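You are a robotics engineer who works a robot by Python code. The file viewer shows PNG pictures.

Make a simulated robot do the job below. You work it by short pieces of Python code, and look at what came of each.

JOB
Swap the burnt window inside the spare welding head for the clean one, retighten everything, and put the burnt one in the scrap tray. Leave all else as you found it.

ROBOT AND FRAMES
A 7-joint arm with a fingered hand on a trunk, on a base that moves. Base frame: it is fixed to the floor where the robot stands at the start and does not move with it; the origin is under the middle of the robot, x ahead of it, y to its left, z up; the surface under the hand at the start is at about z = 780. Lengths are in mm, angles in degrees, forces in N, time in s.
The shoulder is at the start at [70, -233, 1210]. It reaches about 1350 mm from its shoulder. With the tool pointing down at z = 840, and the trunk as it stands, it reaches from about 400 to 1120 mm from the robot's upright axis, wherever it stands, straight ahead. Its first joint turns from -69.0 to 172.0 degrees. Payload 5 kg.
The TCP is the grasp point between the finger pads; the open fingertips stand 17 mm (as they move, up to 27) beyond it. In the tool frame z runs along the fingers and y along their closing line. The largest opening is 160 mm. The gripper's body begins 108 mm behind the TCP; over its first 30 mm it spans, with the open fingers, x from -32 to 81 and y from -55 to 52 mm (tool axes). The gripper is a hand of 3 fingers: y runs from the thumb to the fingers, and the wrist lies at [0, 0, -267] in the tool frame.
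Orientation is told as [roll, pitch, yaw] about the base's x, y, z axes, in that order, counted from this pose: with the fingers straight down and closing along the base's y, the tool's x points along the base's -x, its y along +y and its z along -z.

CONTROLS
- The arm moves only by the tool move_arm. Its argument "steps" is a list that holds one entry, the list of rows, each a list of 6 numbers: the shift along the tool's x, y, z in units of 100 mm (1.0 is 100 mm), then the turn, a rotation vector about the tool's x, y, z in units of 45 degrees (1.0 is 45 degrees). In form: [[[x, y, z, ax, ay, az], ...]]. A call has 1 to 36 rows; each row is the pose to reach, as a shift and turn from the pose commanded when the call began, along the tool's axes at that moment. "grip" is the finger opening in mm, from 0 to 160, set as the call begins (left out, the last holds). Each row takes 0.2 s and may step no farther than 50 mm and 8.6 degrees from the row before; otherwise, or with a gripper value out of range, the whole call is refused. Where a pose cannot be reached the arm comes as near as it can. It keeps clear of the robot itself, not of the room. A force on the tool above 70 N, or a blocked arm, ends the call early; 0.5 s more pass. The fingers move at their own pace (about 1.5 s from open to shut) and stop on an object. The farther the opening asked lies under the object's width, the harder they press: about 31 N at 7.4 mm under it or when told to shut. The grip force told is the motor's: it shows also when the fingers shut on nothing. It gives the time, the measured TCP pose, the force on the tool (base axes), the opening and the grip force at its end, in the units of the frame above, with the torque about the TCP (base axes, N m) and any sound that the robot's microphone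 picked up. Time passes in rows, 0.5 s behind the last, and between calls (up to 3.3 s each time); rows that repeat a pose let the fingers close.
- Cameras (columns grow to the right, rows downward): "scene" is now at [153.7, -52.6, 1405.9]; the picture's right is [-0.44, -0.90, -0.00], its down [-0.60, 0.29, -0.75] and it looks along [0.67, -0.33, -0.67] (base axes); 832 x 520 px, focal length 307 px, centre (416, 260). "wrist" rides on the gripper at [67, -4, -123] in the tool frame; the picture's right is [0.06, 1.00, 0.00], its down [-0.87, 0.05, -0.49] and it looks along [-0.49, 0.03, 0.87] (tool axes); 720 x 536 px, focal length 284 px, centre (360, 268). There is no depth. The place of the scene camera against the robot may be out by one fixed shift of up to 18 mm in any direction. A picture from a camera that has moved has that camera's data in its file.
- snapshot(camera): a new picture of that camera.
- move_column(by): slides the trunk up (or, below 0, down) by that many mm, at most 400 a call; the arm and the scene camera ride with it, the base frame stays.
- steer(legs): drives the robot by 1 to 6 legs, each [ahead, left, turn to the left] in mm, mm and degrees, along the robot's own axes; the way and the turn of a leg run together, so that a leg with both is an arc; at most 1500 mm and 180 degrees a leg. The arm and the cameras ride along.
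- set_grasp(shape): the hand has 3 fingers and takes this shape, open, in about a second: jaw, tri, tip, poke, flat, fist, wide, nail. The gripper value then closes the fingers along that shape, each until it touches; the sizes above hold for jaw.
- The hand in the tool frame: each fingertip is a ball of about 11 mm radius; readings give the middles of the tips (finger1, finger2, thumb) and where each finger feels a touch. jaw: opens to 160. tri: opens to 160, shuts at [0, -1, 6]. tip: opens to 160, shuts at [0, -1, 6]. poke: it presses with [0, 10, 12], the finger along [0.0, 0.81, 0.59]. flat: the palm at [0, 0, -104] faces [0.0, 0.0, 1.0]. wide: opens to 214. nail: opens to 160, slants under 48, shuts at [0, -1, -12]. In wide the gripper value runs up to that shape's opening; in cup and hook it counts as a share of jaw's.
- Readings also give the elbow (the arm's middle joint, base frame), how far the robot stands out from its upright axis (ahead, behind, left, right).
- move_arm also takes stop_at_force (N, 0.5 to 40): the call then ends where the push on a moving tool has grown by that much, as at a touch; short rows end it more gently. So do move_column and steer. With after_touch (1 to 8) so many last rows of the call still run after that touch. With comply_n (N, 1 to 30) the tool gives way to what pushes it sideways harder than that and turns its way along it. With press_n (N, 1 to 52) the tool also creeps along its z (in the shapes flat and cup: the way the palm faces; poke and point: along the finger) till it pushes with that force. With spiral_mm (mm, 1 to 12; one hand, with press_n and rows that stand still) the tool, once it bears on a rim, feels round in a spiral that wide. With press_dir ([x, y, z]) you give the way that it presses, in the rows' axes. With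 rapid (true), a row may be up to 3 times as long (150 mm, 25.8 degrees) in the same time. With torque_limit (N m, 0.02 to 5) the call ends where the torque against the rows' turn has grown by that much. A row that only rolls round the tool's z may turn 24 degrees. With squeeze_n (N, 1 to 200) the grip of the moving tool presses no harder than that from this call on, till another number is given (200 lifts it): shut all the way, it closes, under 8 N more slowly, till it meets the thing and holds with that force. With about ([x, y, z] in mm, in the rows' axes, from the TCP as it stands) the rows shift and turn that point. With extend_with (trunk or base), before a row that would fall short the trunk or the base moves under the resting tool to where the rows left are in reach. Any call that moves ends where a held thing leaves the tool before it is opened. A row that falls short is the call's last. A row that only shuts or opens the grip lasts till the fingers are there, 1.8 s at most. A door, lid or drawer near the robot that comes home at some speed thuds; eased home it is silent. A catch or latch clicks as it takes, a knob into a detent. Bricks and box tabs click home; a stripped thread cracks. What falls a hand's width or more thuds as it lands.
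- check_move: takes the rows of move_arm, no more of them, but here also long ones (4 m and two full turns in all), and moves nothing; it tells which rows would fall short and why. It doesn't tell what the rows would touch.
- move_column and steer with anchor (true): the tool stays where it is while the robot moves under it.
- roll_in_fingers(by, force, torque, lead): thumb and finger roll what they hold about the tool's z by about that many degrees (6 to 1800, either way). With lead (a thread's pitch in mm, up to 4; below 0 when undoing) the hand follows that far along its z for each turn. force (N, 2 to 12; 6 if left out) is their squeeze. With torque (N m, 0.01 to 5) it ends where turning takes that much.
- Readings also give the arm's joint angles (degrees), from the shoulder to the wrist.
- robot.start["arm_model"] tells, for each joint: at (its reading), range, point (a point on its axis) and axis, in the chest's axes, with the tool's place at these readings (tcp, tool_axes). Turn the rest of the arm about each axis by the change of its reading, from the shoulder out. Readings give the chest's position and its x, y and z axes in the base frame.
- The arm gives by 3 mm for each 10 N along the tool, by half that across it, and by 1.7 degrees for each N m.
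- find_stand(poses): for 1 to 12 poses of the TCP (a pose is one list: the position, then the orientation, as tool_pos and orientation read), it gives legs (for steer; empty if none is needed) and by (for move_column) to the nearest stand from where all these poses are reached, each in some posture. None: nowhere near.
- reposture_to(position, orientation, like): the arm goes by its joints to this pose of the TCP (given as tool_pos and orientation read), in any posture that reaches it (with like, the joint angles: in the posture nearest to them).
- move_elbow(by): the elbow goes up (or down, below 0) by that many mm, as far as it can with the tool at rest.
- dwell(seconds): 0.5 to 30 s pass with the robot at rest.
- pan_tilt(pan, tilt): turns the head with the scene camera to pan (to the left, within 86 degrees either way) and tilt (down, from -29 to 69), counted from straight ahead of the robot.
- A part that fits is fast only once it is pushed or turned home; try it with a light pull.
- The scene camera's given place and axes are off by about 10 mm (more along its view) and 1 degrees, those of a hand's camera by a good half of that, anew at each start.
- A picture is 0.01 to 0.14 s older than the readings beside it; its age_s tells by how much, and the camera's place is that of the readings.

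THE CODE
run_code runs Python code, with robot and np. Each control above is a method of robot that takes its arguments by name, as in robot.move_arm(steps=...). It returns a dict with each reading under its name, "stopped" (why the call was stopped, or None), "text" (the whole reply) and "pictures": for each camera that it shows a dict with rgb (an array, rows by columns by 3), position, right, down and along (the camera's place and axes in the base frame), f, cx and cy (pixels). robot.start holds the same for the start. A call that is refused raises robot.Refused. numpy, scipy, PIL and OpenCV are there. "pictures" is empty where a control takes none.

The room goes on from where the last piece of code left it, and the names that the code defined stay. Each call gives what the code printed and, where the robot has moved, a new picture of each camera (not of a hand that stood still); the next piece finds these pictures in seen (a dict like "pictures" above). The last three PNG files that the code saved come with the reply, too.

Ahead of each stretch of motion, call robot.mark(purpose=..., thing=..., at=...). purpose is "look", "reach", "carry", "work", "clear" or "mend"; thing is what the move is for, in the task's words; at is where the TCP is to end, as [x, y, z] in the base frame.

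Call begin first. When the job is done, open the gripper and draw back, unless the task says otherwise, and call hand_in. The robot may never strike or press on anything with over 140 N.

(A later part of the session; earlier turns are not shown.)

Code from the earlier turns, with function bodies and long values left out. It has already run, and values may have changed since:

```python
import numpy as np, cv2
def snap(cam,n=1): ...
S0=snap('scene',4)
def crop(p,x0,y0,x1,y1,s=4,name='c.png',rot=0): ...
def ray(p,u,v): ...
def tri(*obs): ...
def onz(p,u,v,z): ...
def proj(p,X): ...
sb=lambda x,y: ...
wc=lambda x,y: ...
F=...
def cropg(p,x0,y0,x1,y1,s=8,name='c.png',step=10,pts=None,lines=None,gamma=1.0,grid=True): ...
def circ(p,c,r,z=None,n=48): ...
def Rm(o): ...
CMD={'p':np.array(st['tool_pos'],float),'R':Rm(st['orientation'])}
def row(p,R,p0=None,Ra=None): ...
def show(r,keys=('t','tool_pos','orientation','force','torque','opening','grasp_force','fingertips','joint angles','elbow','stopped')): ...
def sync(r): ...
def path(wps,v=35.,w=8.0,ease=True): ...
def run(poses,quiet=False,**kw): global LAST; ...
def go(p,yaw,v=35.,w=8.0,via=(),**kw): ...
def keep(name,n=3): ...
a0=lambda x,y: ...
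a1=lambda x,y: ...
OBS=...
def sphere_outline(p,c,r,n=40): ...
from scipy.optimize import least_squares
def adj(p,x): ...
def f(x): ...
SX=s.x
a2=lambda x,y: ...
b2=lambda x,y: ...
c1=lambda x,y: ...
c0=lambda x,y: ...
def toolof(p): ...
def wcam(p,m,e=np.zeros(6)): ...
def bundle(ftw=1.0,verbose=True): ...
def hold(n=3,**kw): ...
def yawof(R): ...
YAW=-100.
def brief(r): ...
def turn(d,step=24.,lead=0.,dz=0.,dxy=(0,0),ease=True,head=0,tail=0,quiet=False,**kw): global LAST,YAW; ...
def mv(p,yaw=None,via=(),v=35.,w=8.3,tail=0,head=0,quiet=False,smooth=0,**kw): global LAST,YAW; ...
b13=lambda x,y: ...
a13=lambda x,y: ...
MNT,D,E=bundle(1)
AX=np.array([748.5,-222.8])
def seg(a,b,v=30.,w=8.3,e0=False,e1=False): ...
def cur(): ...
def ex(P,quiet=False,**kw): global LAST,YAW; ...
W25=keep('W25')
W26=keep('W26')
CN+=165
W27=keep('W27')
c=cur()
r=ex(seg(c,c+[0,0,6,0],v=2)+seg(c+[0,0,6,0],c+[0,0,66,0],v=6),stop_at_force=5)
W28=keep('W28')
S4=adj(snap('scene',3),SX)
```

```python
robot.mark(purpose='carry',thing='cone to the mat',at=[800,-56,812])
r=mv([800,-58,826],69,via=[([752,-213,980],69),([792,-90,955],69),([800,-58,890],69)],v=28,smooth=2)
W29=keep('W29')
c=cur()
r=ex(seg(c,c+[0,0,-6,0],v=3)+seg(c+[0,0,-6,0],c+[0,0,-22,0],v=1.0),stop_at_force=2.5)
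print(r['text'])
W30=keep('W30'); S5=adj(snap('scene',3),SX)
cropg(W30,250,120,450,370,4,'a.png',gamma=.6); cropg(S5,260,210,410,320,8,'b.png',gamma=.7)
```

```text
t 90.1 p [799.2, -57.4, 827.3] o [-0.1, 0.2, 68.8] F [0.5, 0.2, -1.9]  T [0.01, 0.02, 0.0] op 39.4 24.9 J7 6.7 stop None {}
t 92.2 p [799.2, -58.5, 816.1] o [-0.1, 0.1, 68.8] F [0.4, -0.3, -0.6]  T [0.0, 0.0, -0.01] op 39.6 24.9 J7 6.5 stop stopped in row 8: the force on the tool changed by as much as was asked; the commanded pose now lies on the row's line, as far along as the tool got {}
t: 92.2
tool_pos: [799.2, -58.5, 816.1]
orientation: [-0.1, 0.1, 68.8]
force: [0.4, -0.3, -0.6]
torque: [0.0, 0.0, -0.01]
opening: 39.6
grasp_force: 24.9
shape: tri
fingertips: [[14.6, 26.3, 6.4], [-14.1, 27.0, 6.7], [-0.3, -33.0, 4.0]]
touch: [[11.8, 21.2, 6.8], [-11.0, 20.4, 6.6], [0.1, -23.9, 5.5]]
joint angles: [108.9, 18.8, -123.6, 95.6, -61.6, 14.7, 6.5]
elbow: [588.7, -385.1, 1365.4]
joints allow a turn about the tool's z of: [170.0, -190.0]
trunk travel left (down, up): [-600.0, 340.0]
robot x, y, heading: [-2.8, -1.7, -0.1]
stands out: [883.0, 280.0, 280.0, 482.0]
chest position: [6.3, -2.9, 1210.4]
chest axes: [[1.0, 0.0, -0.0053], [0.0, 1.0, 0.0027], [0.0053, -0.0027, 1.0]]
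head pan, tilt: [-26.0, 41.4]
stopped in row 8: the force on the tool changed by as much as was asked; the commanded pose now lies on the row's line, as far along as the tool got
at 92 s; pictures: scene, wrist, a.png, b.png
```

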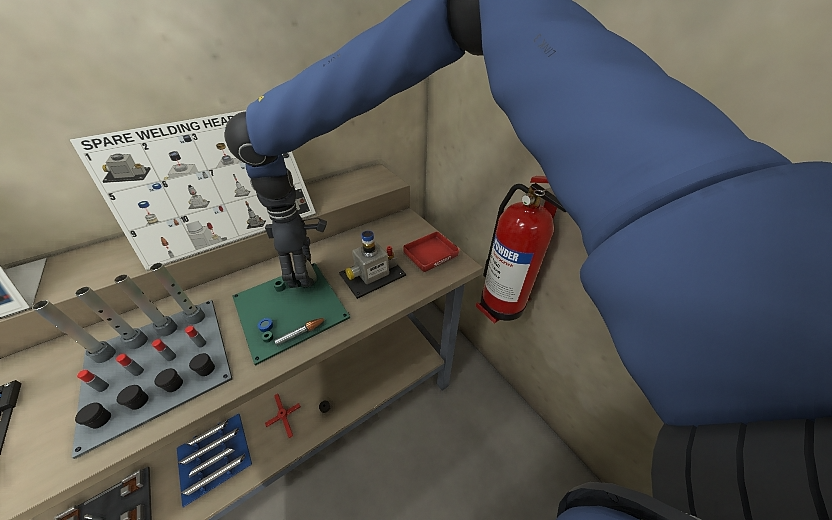

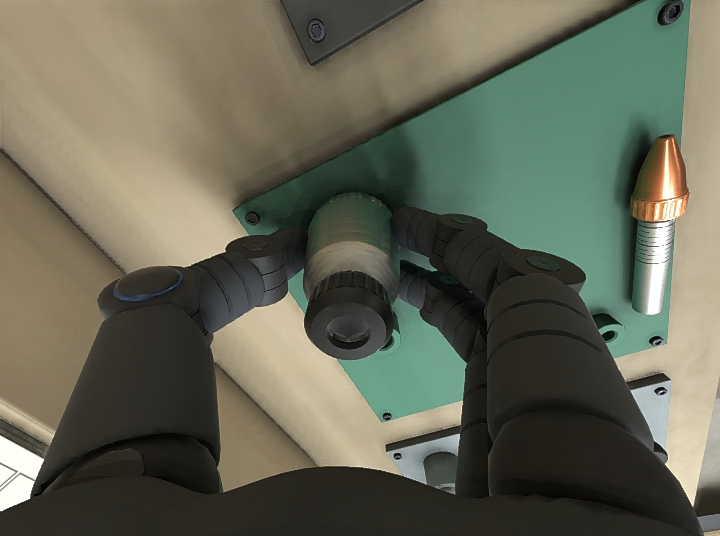

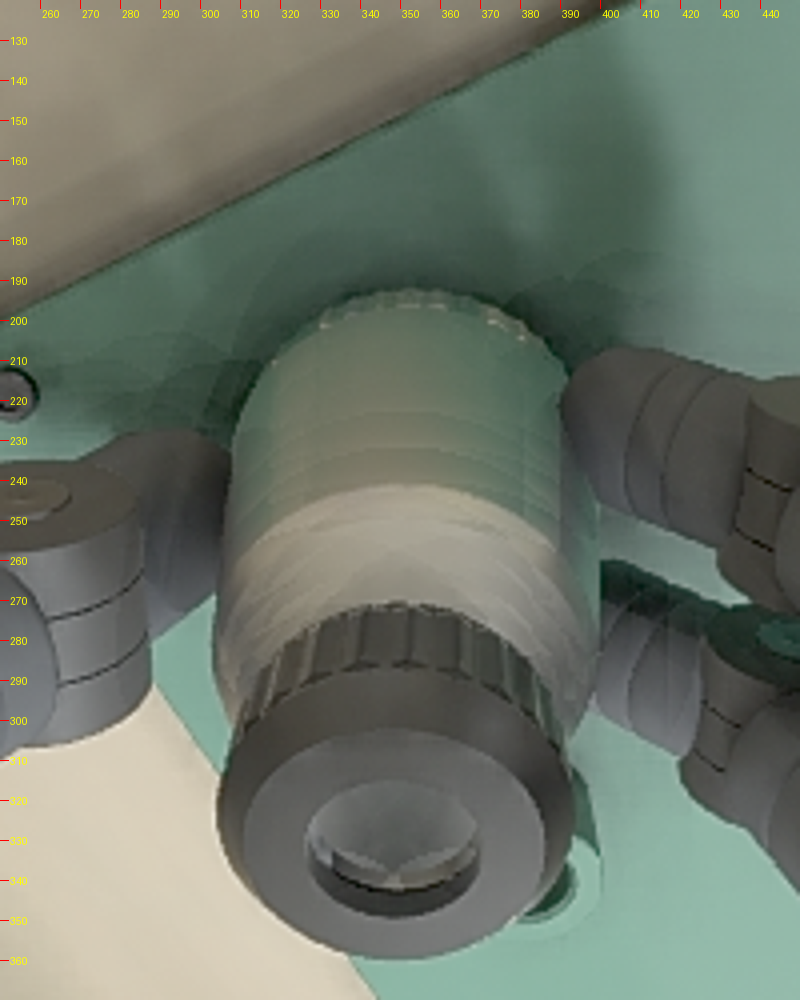

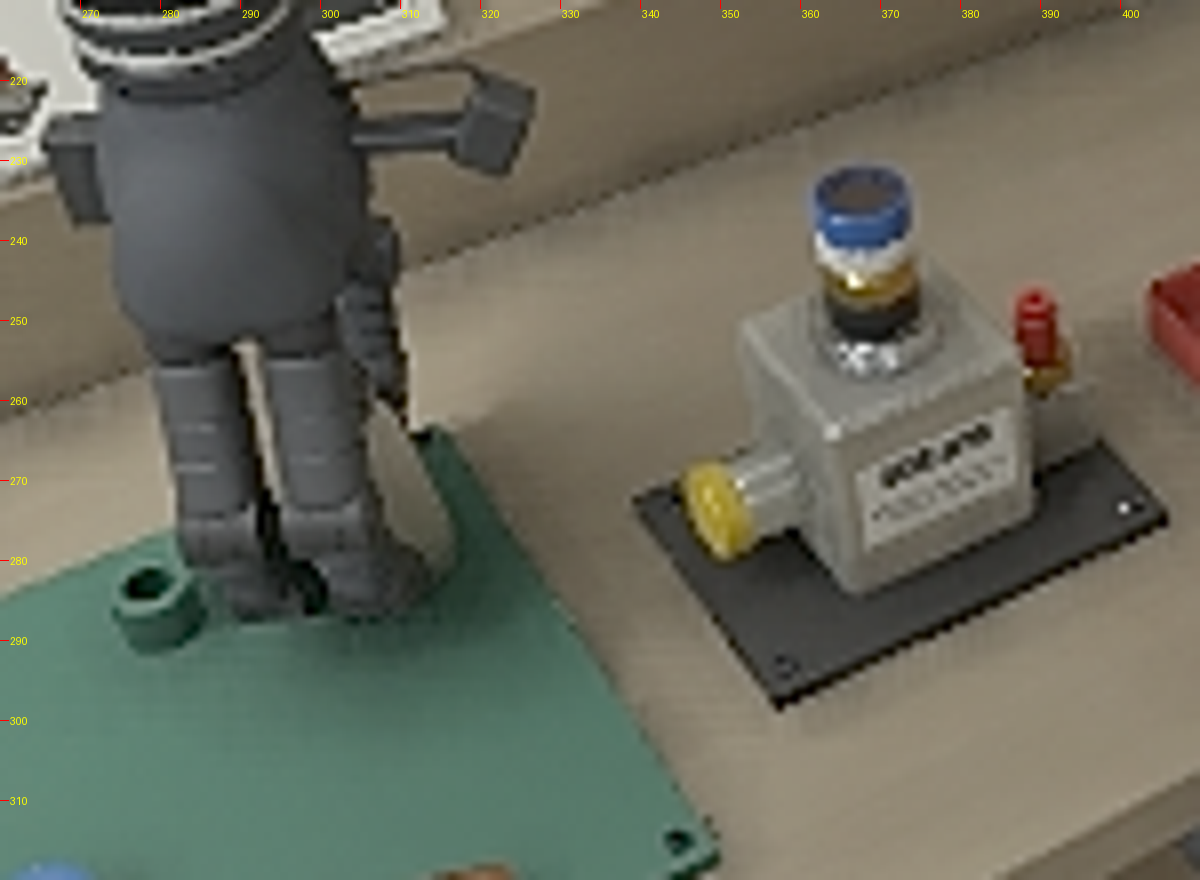

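```python
CONE_MAT=cur().copy(); print(CONE_MAT)
robot.mark(purpose='clear',thing='cone',at=[800,-56,915])
c=cur()
r=ex([c]+seg(c,[800,-58,915,69],v=25,e0=True),grip=60)
W31=keep('W31')
robot.mark(purpose='reach',thing='burnt window',at=[748,-223,920])
r=mv([748.4,-225.6,958],8,via=[([785,-105,965],52)],v=28,smooth=1,grip=52)
W32=keep('W32'); S6=snap('scene',3)
cropg(W31,280,130,440,290,5,'a.png',gamma=.6); cropg(W32,260,100,450,300,6,'b.png',gamma=.7)
```

```text
[800.  -58.  816.1  69. ]
t 94.7 p [800.3, -56.7, 914.8] o [-0.2, 0.0, 68.8] F [0.1, -0.1, -0.6]  T [-0.01, 0.01, 0.04] op 60.1 0.2 J7 6.1 stop None {}
t 97.0 p [747.1, -224.9, 958.1] o [-0.2, -0.3, 8.0] F [0.4, 0.7, -0.5]  T [0.02, 0.02, -0.01] op 51.9 0.0 J7 59.1 stop None {}
at 97 s; pictures: scene, wrist, a.png, b.png
```

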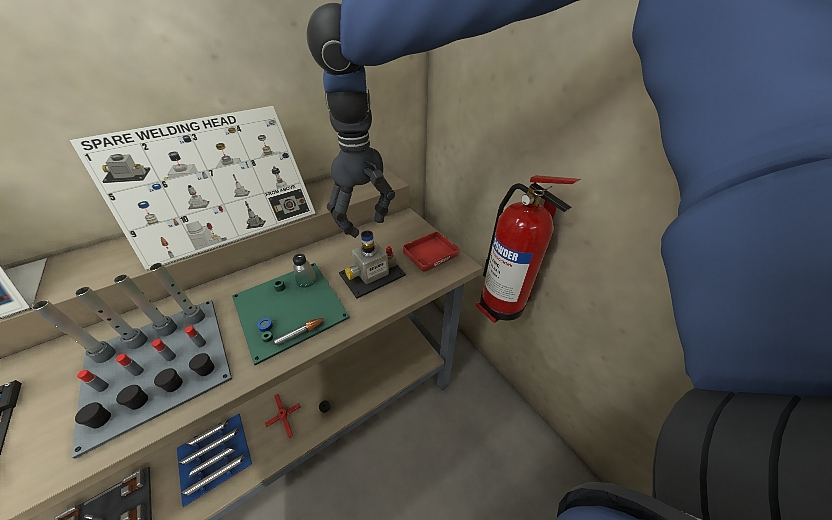

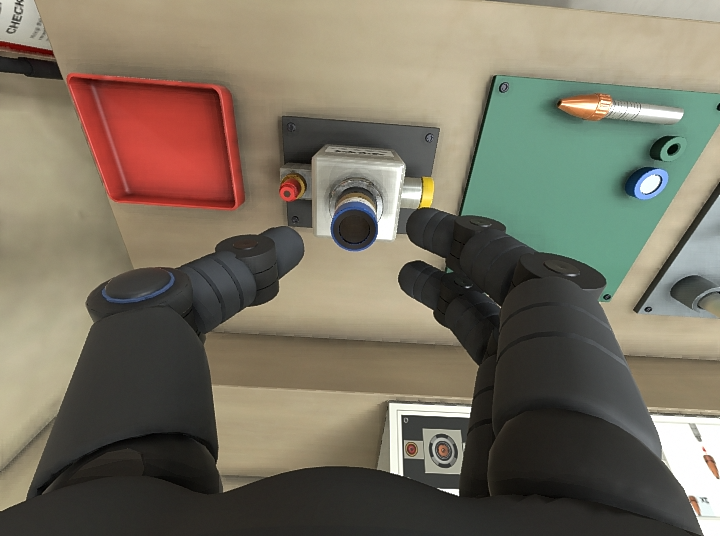

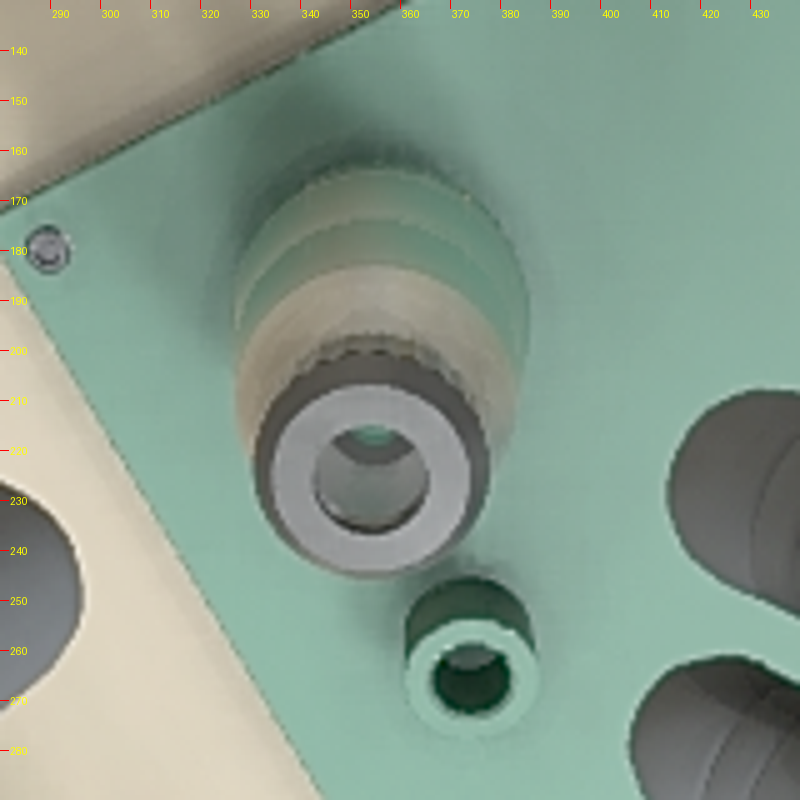

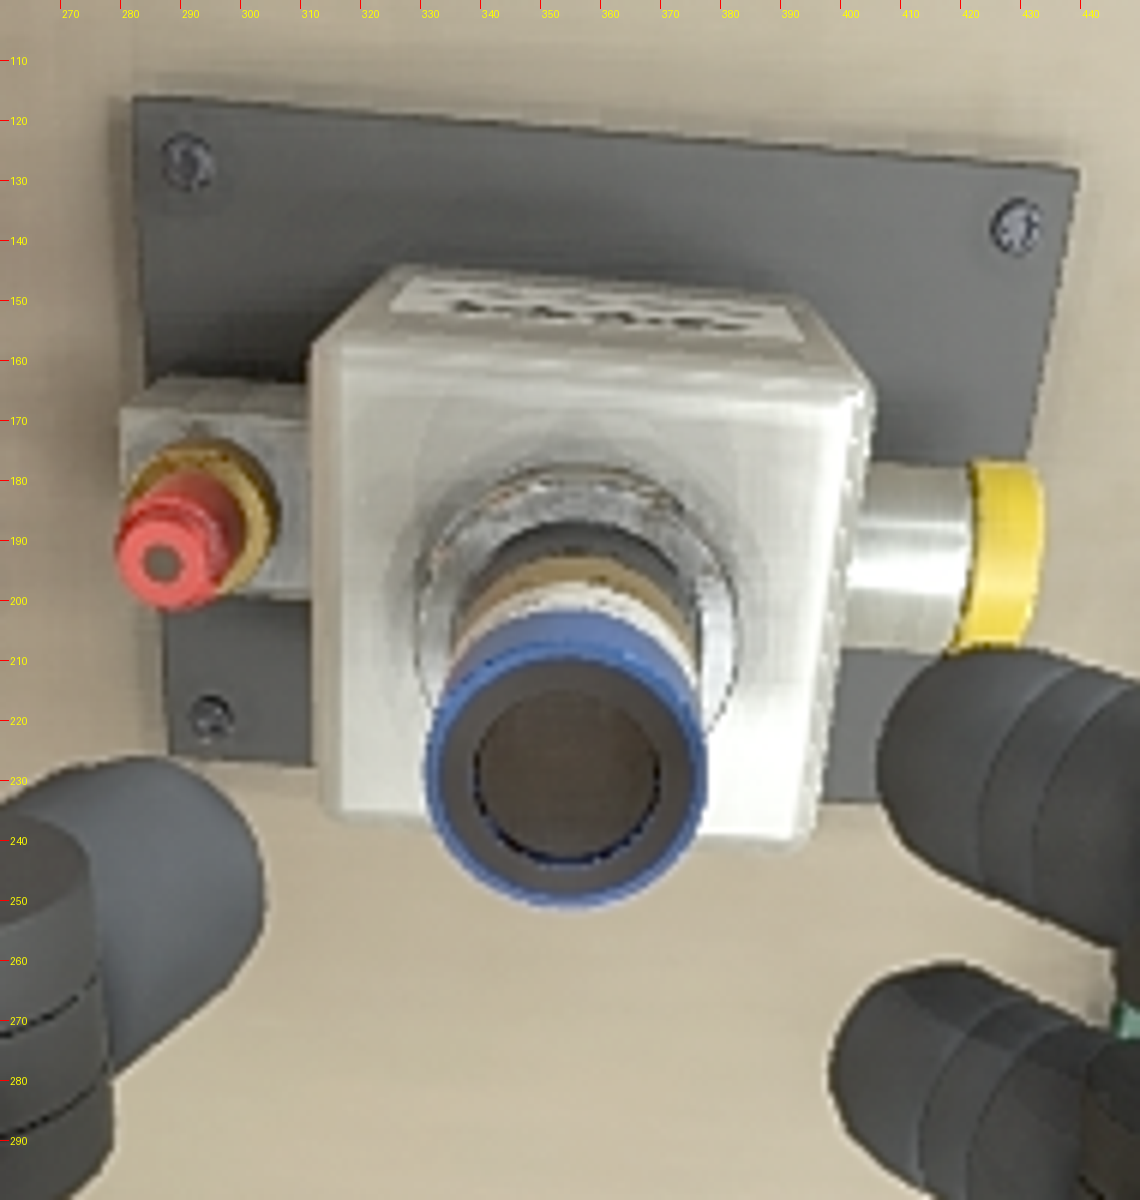

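```python
b32=lambda x,y:(260+x/6,100+y/6)
for k,uv in {'plNR':b32(189,163),'plNL':b32(1016,226),'plcNR':b32(133,96),'plcNL':b32(1079,171)}.items(): OBS[k]['W32']=uv
OBS['plFR']={'W13':b13(1092,201),'W32':b32(211,717)}
OBS['plcFR']={'W13':b13(1168,139),'W32':b32(168,757)}
cropg(W32,480,60,720,220,6,'a.png',gamma=.8)
pts=[(D[k],sb(*F[k][0])) for k in ('plNL','plNR','plFL','tip','matFR','matNR','matNL','win','sockS')]
def f(x): return np.r_[np.concatenate([(proj(adj(S0,x),X)-uv)/.5 for X,uv in pts]),x[:3]/15,x[3:]/1]
s=least_squares(f,np.zeros(6));print(s.x,(s.fun*.5)[:18]); SX=s.x
Sa=adj(S6,SX); C=wcam(W32,MNT)
prof=[(920,15),(909,15),(868,20)]
cropg(Sa,345,220,395,270,20,'b.png',gamma=.7,lines=[circ(Sa,AX,r_,z) for z,r_ in prof])
cropg(C,310,165,400,260,12,'c.png',gamma=.7,lines=[circ(C,AX,r_,z) for z,r_ in prof])
```

```text
[  6.57  -2.   -24.52   0.03   0.47  -1.3 ] [ 0.12 -0.22 -0.19 -0.33  0.43 -0.6   0.1   0.42  0.3   0.44 -0.09  0.22  0.13 -0.35 -0.59  0.63 -0.11 -0.23]
at 97 s; pictures: a.png, b.png, c.png
```

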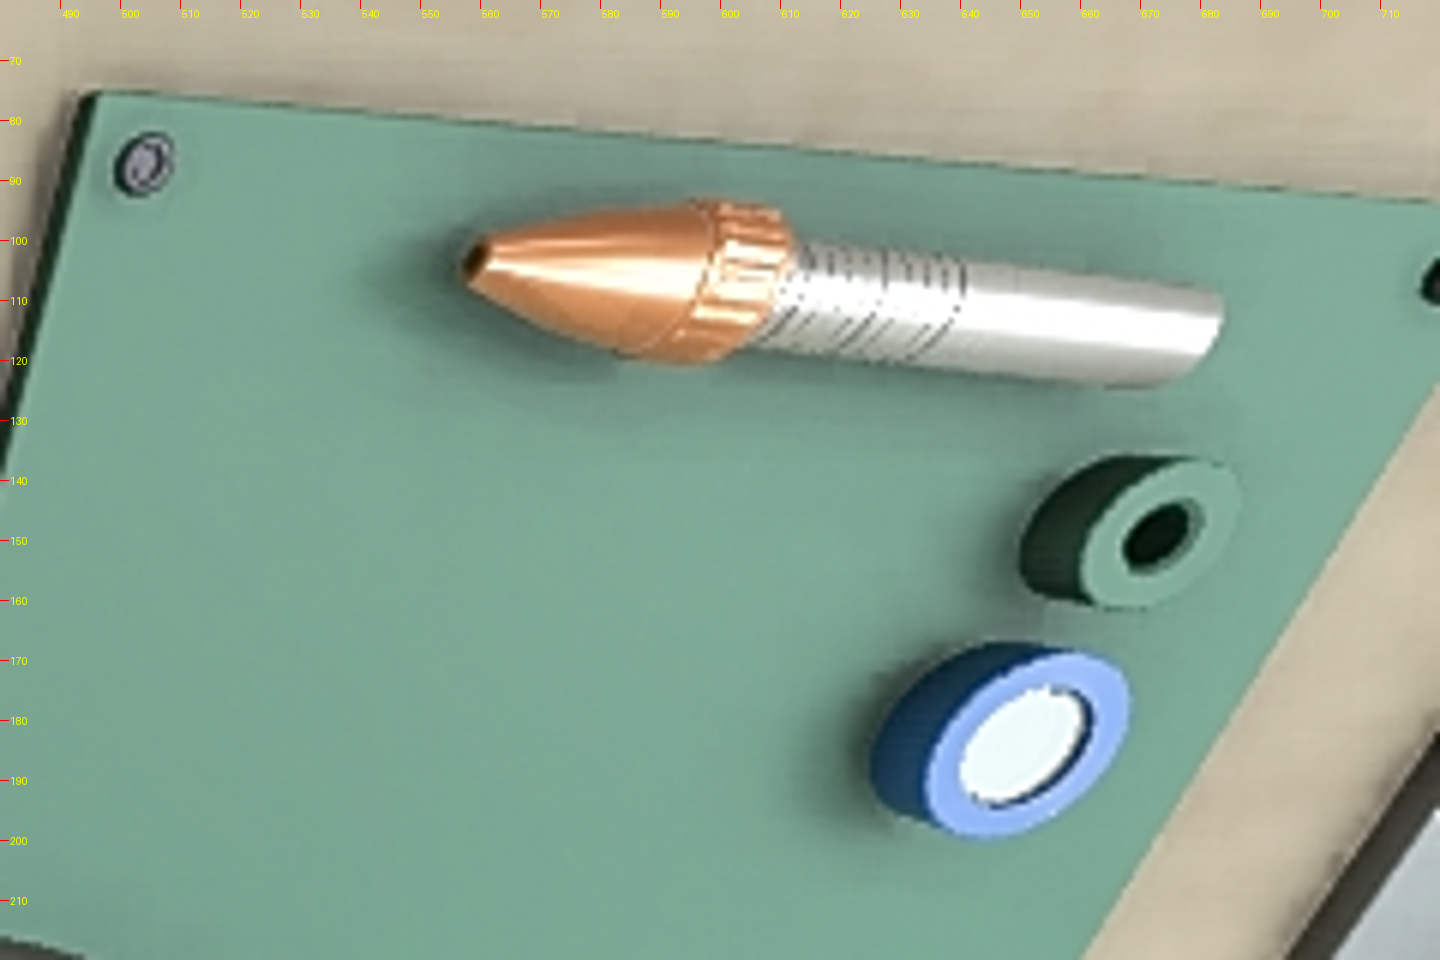

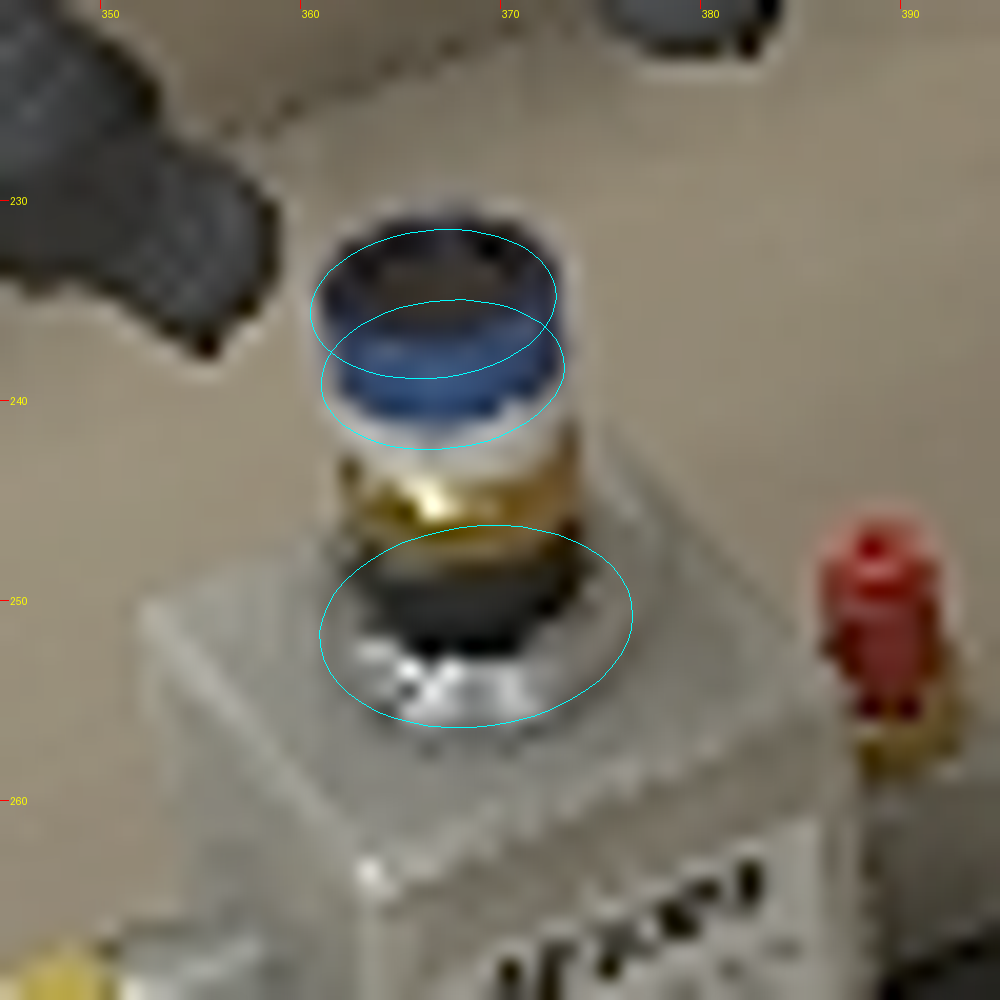

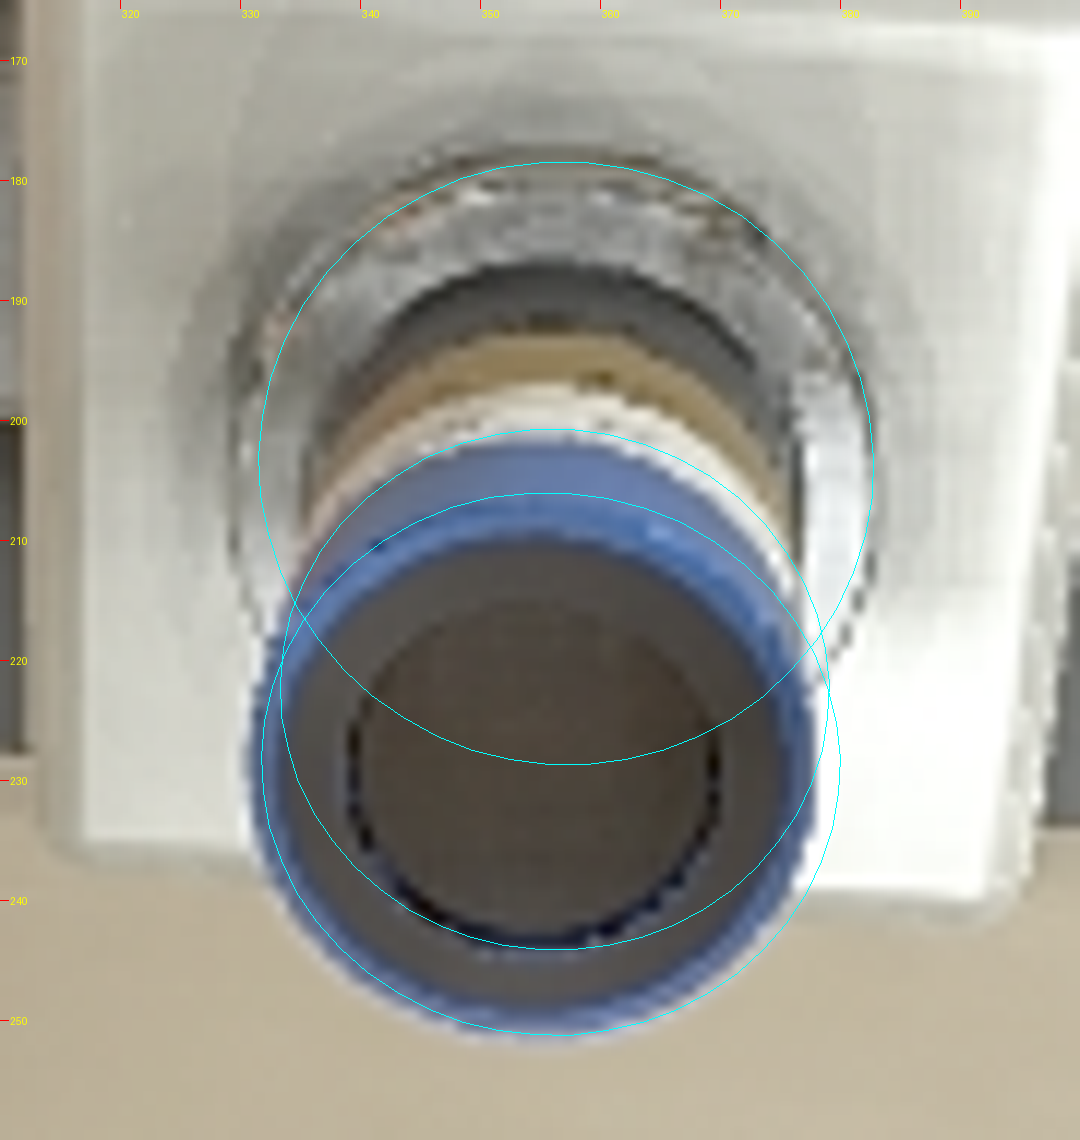

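```python
from scipy.ndimage import map_coordinates, gaussian_filter
from scipy.optimize import minimize
def projN(p,X):
    d=X-p['position'];z=d@p['along']
    return np.stack([p['cx']+p['f']*(d@p['right'])/z,p['cy']+p['f']*(d@p['down'])/z],-1)
def samp(img,uv): return np.stack([map_coordinates(img[...,k],[uv[...,1]-.5,uv[...,0]-.5],order=1) for k in range(3)],-1)
def fitcirc(p,c,r,z,arc=(0,360),fix_r=False,win=1.2,it=3,n=60):
    """horizontal circle at height z; angles in the base frame"""
    img=gaussian_filter(p['rgb'].astype(float),(0.5,0.5,0)); c=np.array(c[:2],float)
    A=np.radians(np.linspace(arc[0],arc[1],n,endpoint=False)); U=np.c_[np.cos(A),np.sin(A)]
    for i in range(it):
        t=np.linspace(-win,win,41); X=np.concatenate([c+U[:,None,:]*(r+t)[None,:,None],np.full((n,41,1),z)],-1)
        v=samp(img,projN(p,X)); g=np.linalg.norm(np.gradient(v,axis=1),axis=-1)
        w=np.clip(g-0.6*g.max(1,keepdims=True),0,None); tt=(w*t).sum(1)/w.sum(1); P=c+U*(r+tt)[:,None]
        f=lambda x:(np.linalg.norm(P-x[:2],axis=1)-(r if fix_r else x[2]))
        s=least_squares(f,np.r_[c,r],loss='cauchy',f_scale=.15); c=s.x[:2]; r=r if fix_r else s.x[2]
    return np.r_[c,z],r,float(np.median(np.abs(s.fun)))
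intool=lambda C,X:C['tR'].T@(np.array(X)-C['tp'])
c0_=onz(C,354.4,229.6,922)
for z in (920,922,924):
    X,rr,e=fitcirc(C,onz(C,354.4,229.6,z),13,z,win=.8); print(z,X,rr,e,intool(C,X))
    X,rr,e=fitcirc(C,onz(C,354.4,229.6,z),14.6,z,arc=(-80,96),win=.8); print('  outer',X,rr,e,intool(C,X))
a32=lambda x,y:(480+x/6,60+y/6)
OBS['matNR']['W32']=a32(145,164); OBS['matcNR']['W32']=a32(100,92); OBS['win']['W32']=a32(1027,744); OBS['sockS']['W32']=a32(1162,535)
OBS['ntip']={'W13':a13(928,606),'W32':a32(477,259)}
MNT,D,E=bundle(1)
C32=wcam(W32,MNT,E['W32']); w=D['win']
cropg(C32,610,125,700,210,12,'a.png',gamma=.7,lines=[circ(C32,w,14.6,w[2]),circ(C32,w,14.6,w[2]-10)])
print(C32['tp'],CMD['p'])
```

```text
920 [ 749.26 -223.5   920.  ] 13.508861853036489 0.11614208149882987 [-0.49  0.56 37.44]
  outer [ 748.82 -223.7   920.  ] 14.851264087890168 0.08522791446373645 [-0.02  0.42 37.44]
922 [ 748.54 -223.58  922.  ] 13.414063564518418 0.11232001988545015 [ 0.24  0.58 35.44]
  outer [ 748.02 -223.8   922.  ] 14.67221760691667 0.08442113361214343 [ 0.78  0.43 35.44]
924 [ 747.85 -223.63  924.  ] 13.359221756432717 0.12497601910058087 [ 0.92  0.62 33.44]
  outer [ 747.23 -223.9   924.  ] 14.49414204506263 0.08407693141573347 [ 1.58  0.44 33.44]
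cost 16.28099194741056 171 mount [-1.21  4.5  -5.68  0.18  0.13  0.5 ] [0.74 0.63 2.58 0.08 0.11 0.32] ft [2.19 1.68]
W0 [-0.14 -0.46  0.16  0.01 -0.   -0.  ]
W1 [ 0.21  0.31 -0.02 -0.01 -0.02 -0.02]
W13 [-0.07  0.2  -0.02  0.05 -0.01  0.06]
W2 [ 0.02 -0.1  -0.37 -0.02  0.01  0.07]
W32 [-0.01  0.04  0.23  0.01  0.03 -0.15]
plNL [ 695.25 -163.76  788.05] [0.47 0.47 3.11]
plNR [ 711.14 -294.11  788.16] [0.71 0.74 3.13]
plFL [ 786.23 -152.4   788.07] [0.57 0.58 3.13]
tip [ 748.63 -223.2  1036.15] [0.49 0.52 2.6 ]
plcNL [ 685.5  -156.07  785.15] [0.51 0.51 3.13]
plcFL [ 793.96 -142.64  785.17] [0.63 0.63 3.15]
plcNR [ 703.62 -303.98  785.22] [0.77 0.8  3.14]
matNR [ 643.45 -111.52  787.75] [0.73 0.74 3.06]
matFR [853.8  -85.39 787.77] [1.03 1.   3.09]
matcNR [ 636.06 -121.    785.8 ] [0.73 0.75 3.1 ]
matcFR [863.41 -92.57 785.8 ] [1.06 1.03 3.13]
matNL [618.77  88.74 787.75] [1.71 1.65 3.08]
win [692.86  60.67 799.24] [1.47 1.45 3.09]
sockS [660.4   61.38 797.37] [1.5  1.49 3.08]
plFR [ 802.44 -283.38  786.03] [0.9  0.91 3.4 ]
plcFR [ 811.72 -290.61  786.35] [0.97 0.97 3.4 ]
ntip [646.74 -64.03 799.15] [0.96 1.05 3.19]
[ 748.78 -223.98  957.67] [ 748.4 -225.6  958. ]
at 97 s; pictures: a.png
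```

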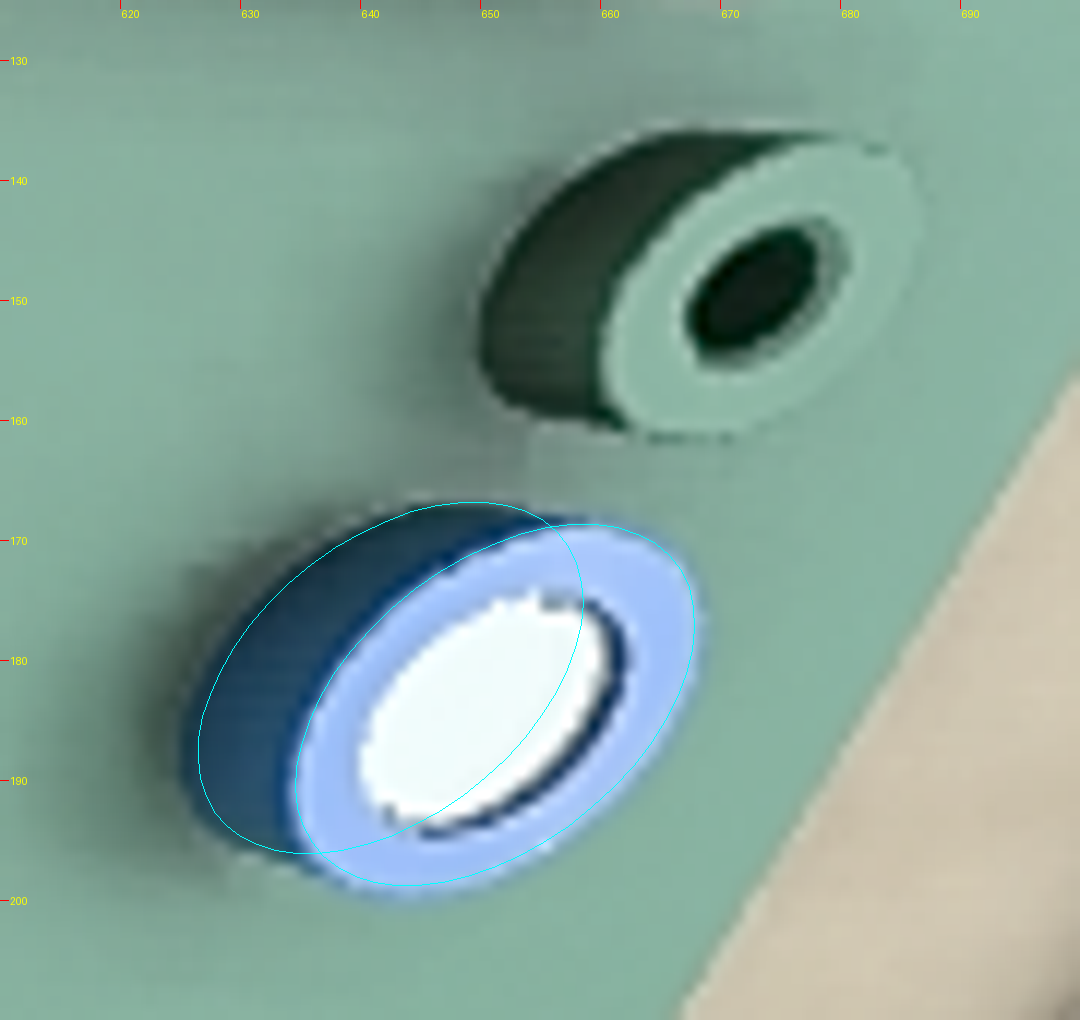

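```python
robot.mark(purpose='reach',thing='burnt window',at=[748.5,-223,924])
c=cur()
r=ex(seg(c,[748.6,-225.2,924,8],v=10,e0=True,e1=True),grip=42)
W33=keep('W33')
r=hold(3,grip=0,squeeze_n=12,quiet=True); brief(r); print(r['fingertips'],r.get('touch'))
W34=keep('W34'); S7=adj(snap('scene',3),SX)
cropg(W33,280,170,450,320,5,'a.png',gamma=.7);cropg(W34,280,170,450,320,5,'b.png',gamma=.7);cropg(S7,335,205,405,270,14,'c.png',gamma=.7)
```

```text
t 98.5 p [748.2, -224.1, 924.5] o [-0.3, 0.0, 8.1] F [0.0, -0.3, 0.0]  T [0.0, 0.0, 0.01] op 41.5 0.2 J7 59.5 stop None {}
t 100.2 p [748.4, -224.3, 924.8] o [-0.3, -0.1, 8.1] F [-0.5, -0.2, 0.4] [0.05, 0.15, 0.04] T [0.02, 0.02, 0.0] op 17.2 11.5 J7 59.4 stop None {}
[[15.0, 17.9, 5.6], [-14.7, 17.4, 6.1], [0.1, -20.5, 4.5]] [[9.0, 12.6, 5.8], [-9.9, 12.5, 6.1], [1.3, -13.0, 4.5]]
at 100 s; pictures: scene, wrist, a.png, b.png, c.png
```

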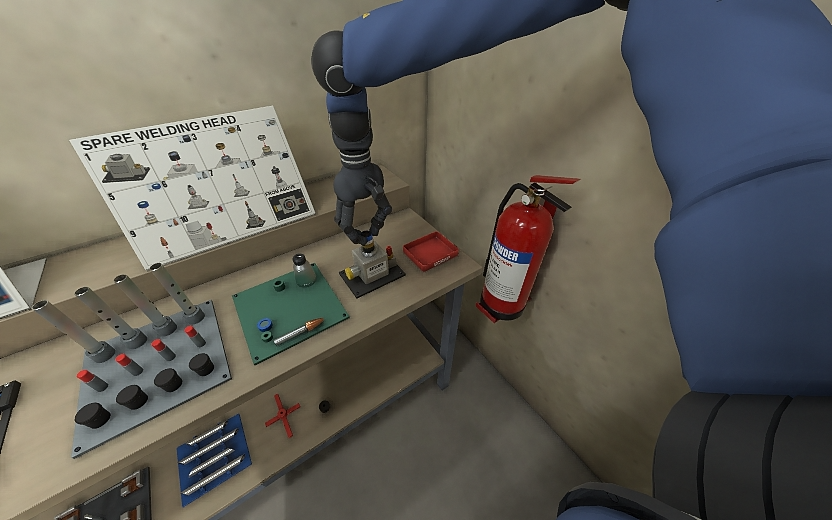

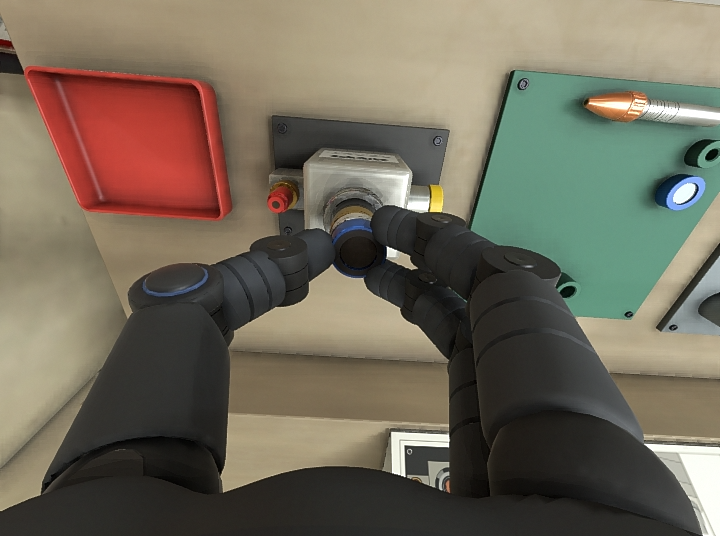

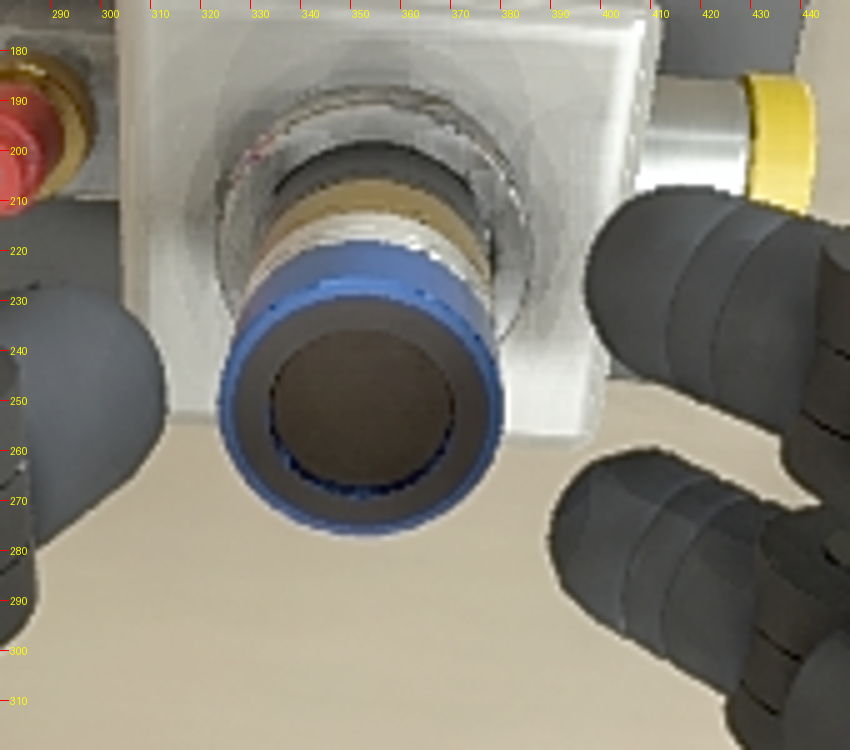

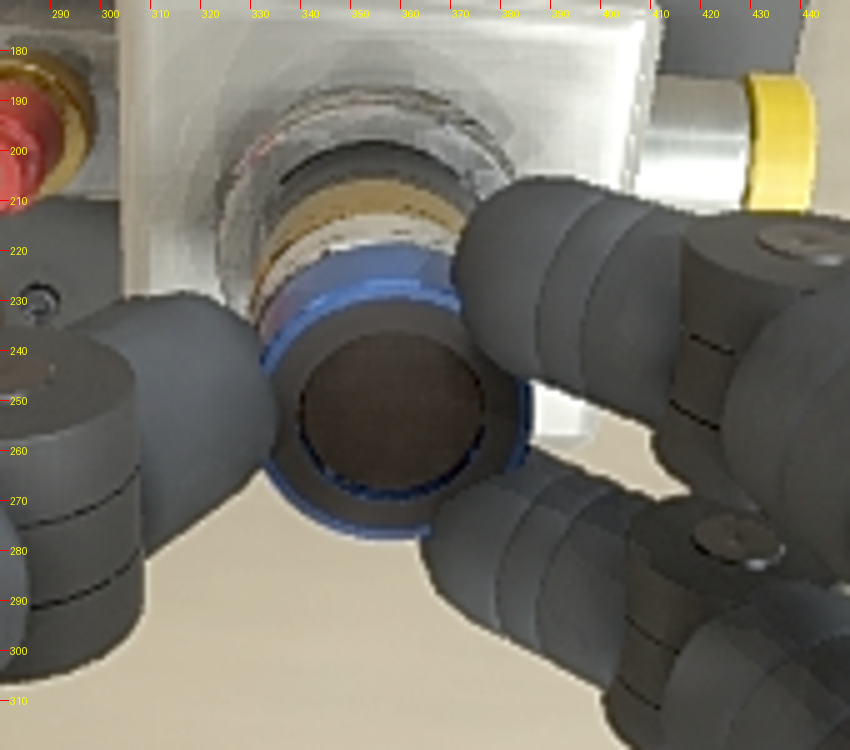

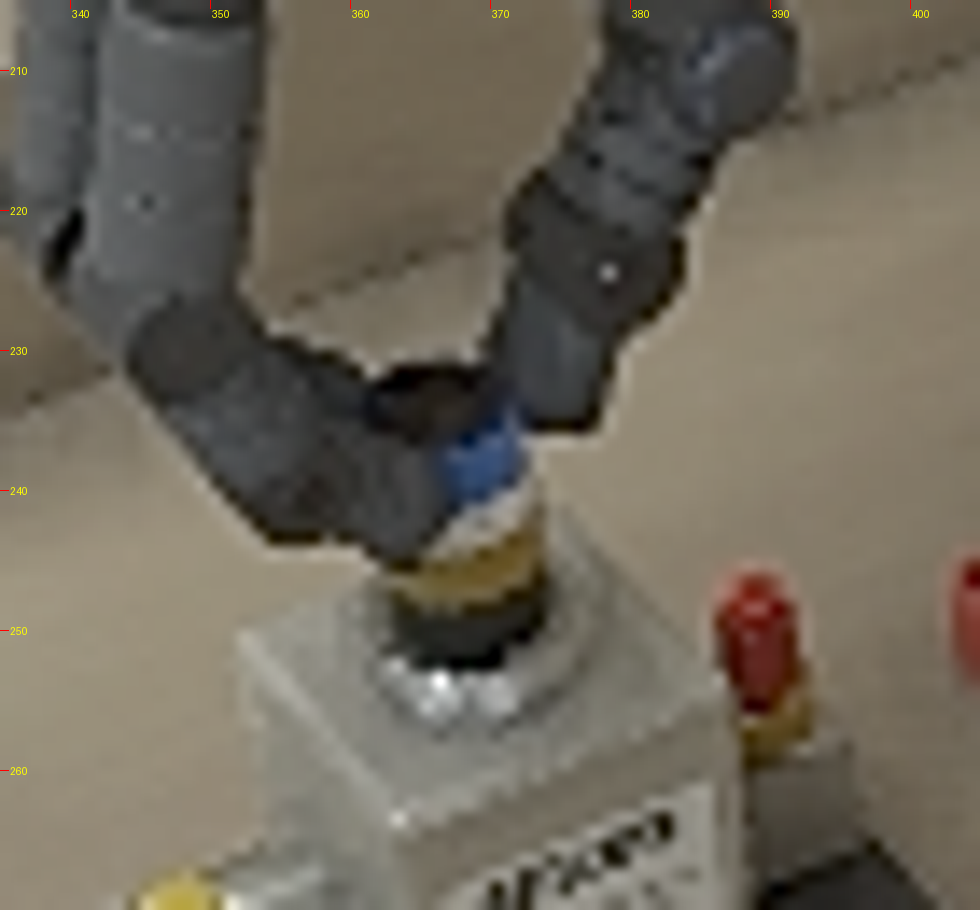

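```python
def wfit(W,zt=None,r=13.5,uv=None,arc=(0,360),win=.8,fix_r=False,z=None):
    C=wcam(W,MNT); z=C['tp'][2]-zt if z is None else z
    X,rr,e=fitcirc(C,onz(C,*uv,z),r,z,arc=arc,win=win,fix_r=fix_r); return intool(C,X),rr,e
print('before',wfit(W33,3.5,9.8,(352.5,252)),wfit(W33,3.5,13.5,(352.5,252)))
print('after',wfit(W34,3.5,9.8,(358.5,252.5)))
robot.mark(purpose='carry',thing='burnt window to the mat',at=[735,-15,804])
c=cur(); d=CMD['R']@np.array([0,-3.0,0])
r=ex(seg(c,c+np.r_[d,0],v=1.5)+[c+np.r_[d,0]]*2)
W35=keep('W35'); print('now',wfit(W35,3.5,9.8,(358.5,252.5)))
cropg(W35,280,170,450,320,5,'a.png',gamma=.7)
```

```text
before (array([ 0.68, -0.04,  3.5 ]), np.float64(9.623496083940946), 0.0606124507234167) (array([-0.1 ,  0.24,  3.5 ]), np.float64(13.96661913884799), 0.17213023933091698)
after (array([0.54, 3.23, 3.49]), np.float64(9.66037981484289), 0.13160528800163895)
t 101.1 p [749.3, -227.3, 925.2] o [-0.3, -0.1, 8.1] F [0.1, -0.1, -0.7] [0.03, 0.01, 0.3] T [0.0, -0.02, 0.02] op 17.6 12.6 J7 59.1 stop None {}
now (array([0.3 , 2.82, 3.49]), np.float64(9.70338312724905), 0.09221023914072646)
at 101 s; pictures: scene, wrist, a.png
```

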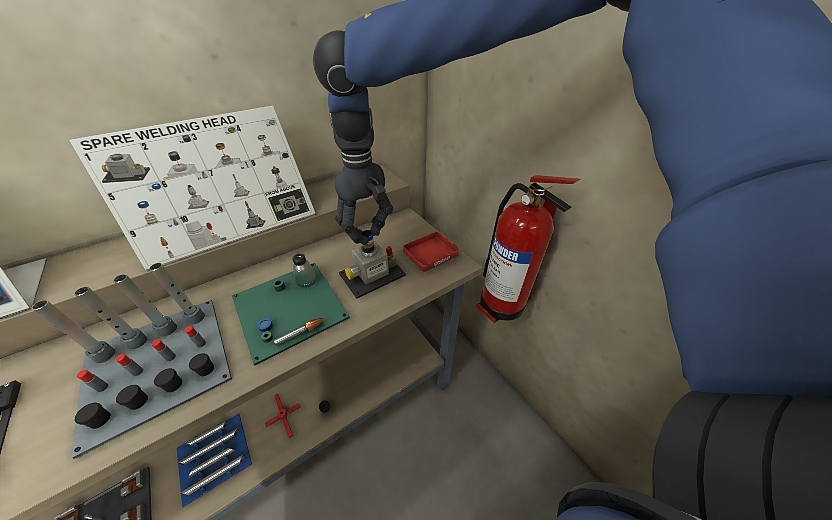

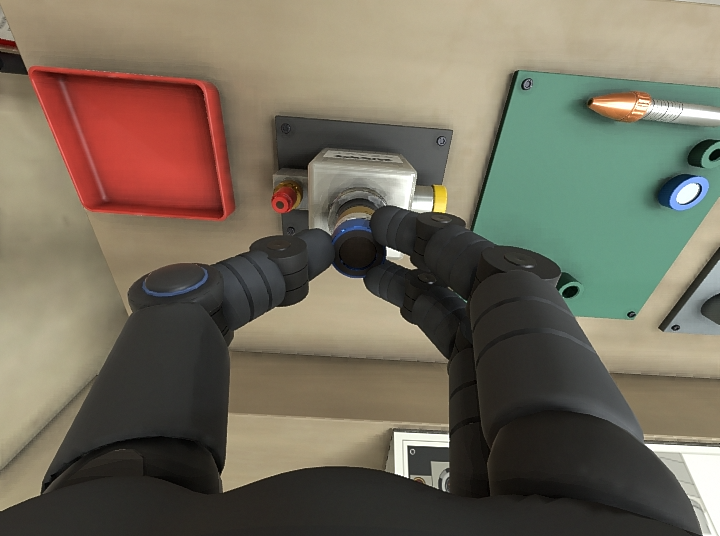

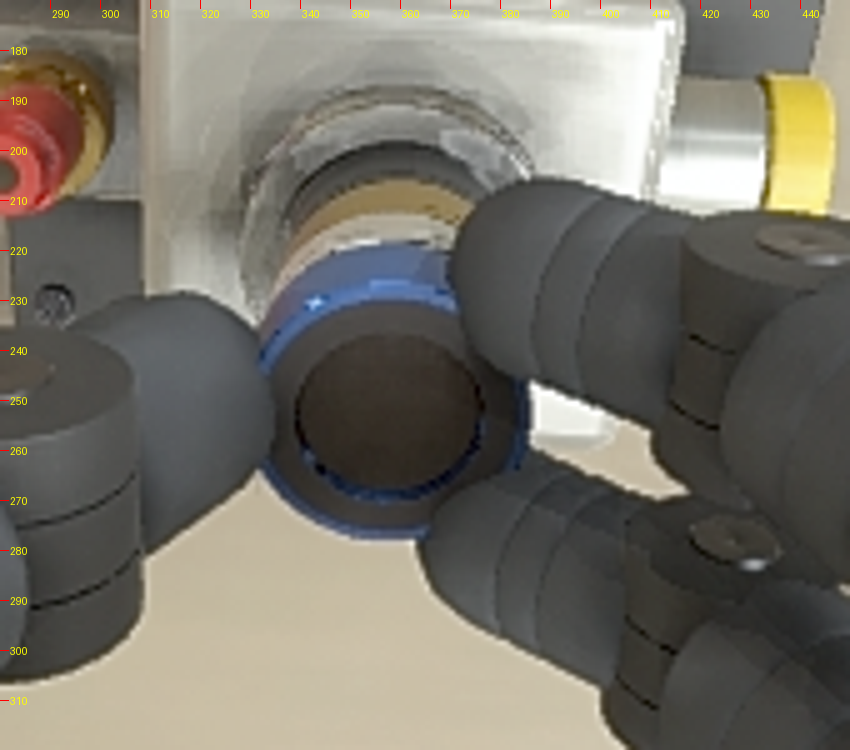

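```python
WIN_SEAT=cur().copy(); print(WIN_SEAT)
c=cur()
r=ex(seg(c,c+[0,0,5,0],v=1.25)+seg(c+[0,0,5,0],c+[0,0,14,0],v=3),stop_at_force=8)
W36=keep('W36'); S8=adj(snap('scene',3),SX); print('now',wfit(W36,3.5,9.8,(358.5,252.5)),r['fingertips'])
cropg(W36,280,160,450,310,6,'a.png',gamma=.7);cropg(S8,335,205,405,270,14,'c.png',gamma=.7)
```

```text
[ 749.02 -228.17  924.      8.  ]
t 103.0 p [747.6, -228.1, 938.3] o [-0.3, -0.1, 8.1] F [-0.2, 0.5, -0.3]  T [0.0, 0.03, 0.02] op 17.6 11.5 J7 58.9 stop None {}
now (array([0.33, 2.86, 3.48]), np.float64(9.732772451131979), 0.09461553044894533) [[15.0, 17.9, 5.6], [-14.5, 16.2, 5.8], [0.1, -20.5, 4.5]]
at 103 s; pictures: scene, wrist, a.png, c.png
```

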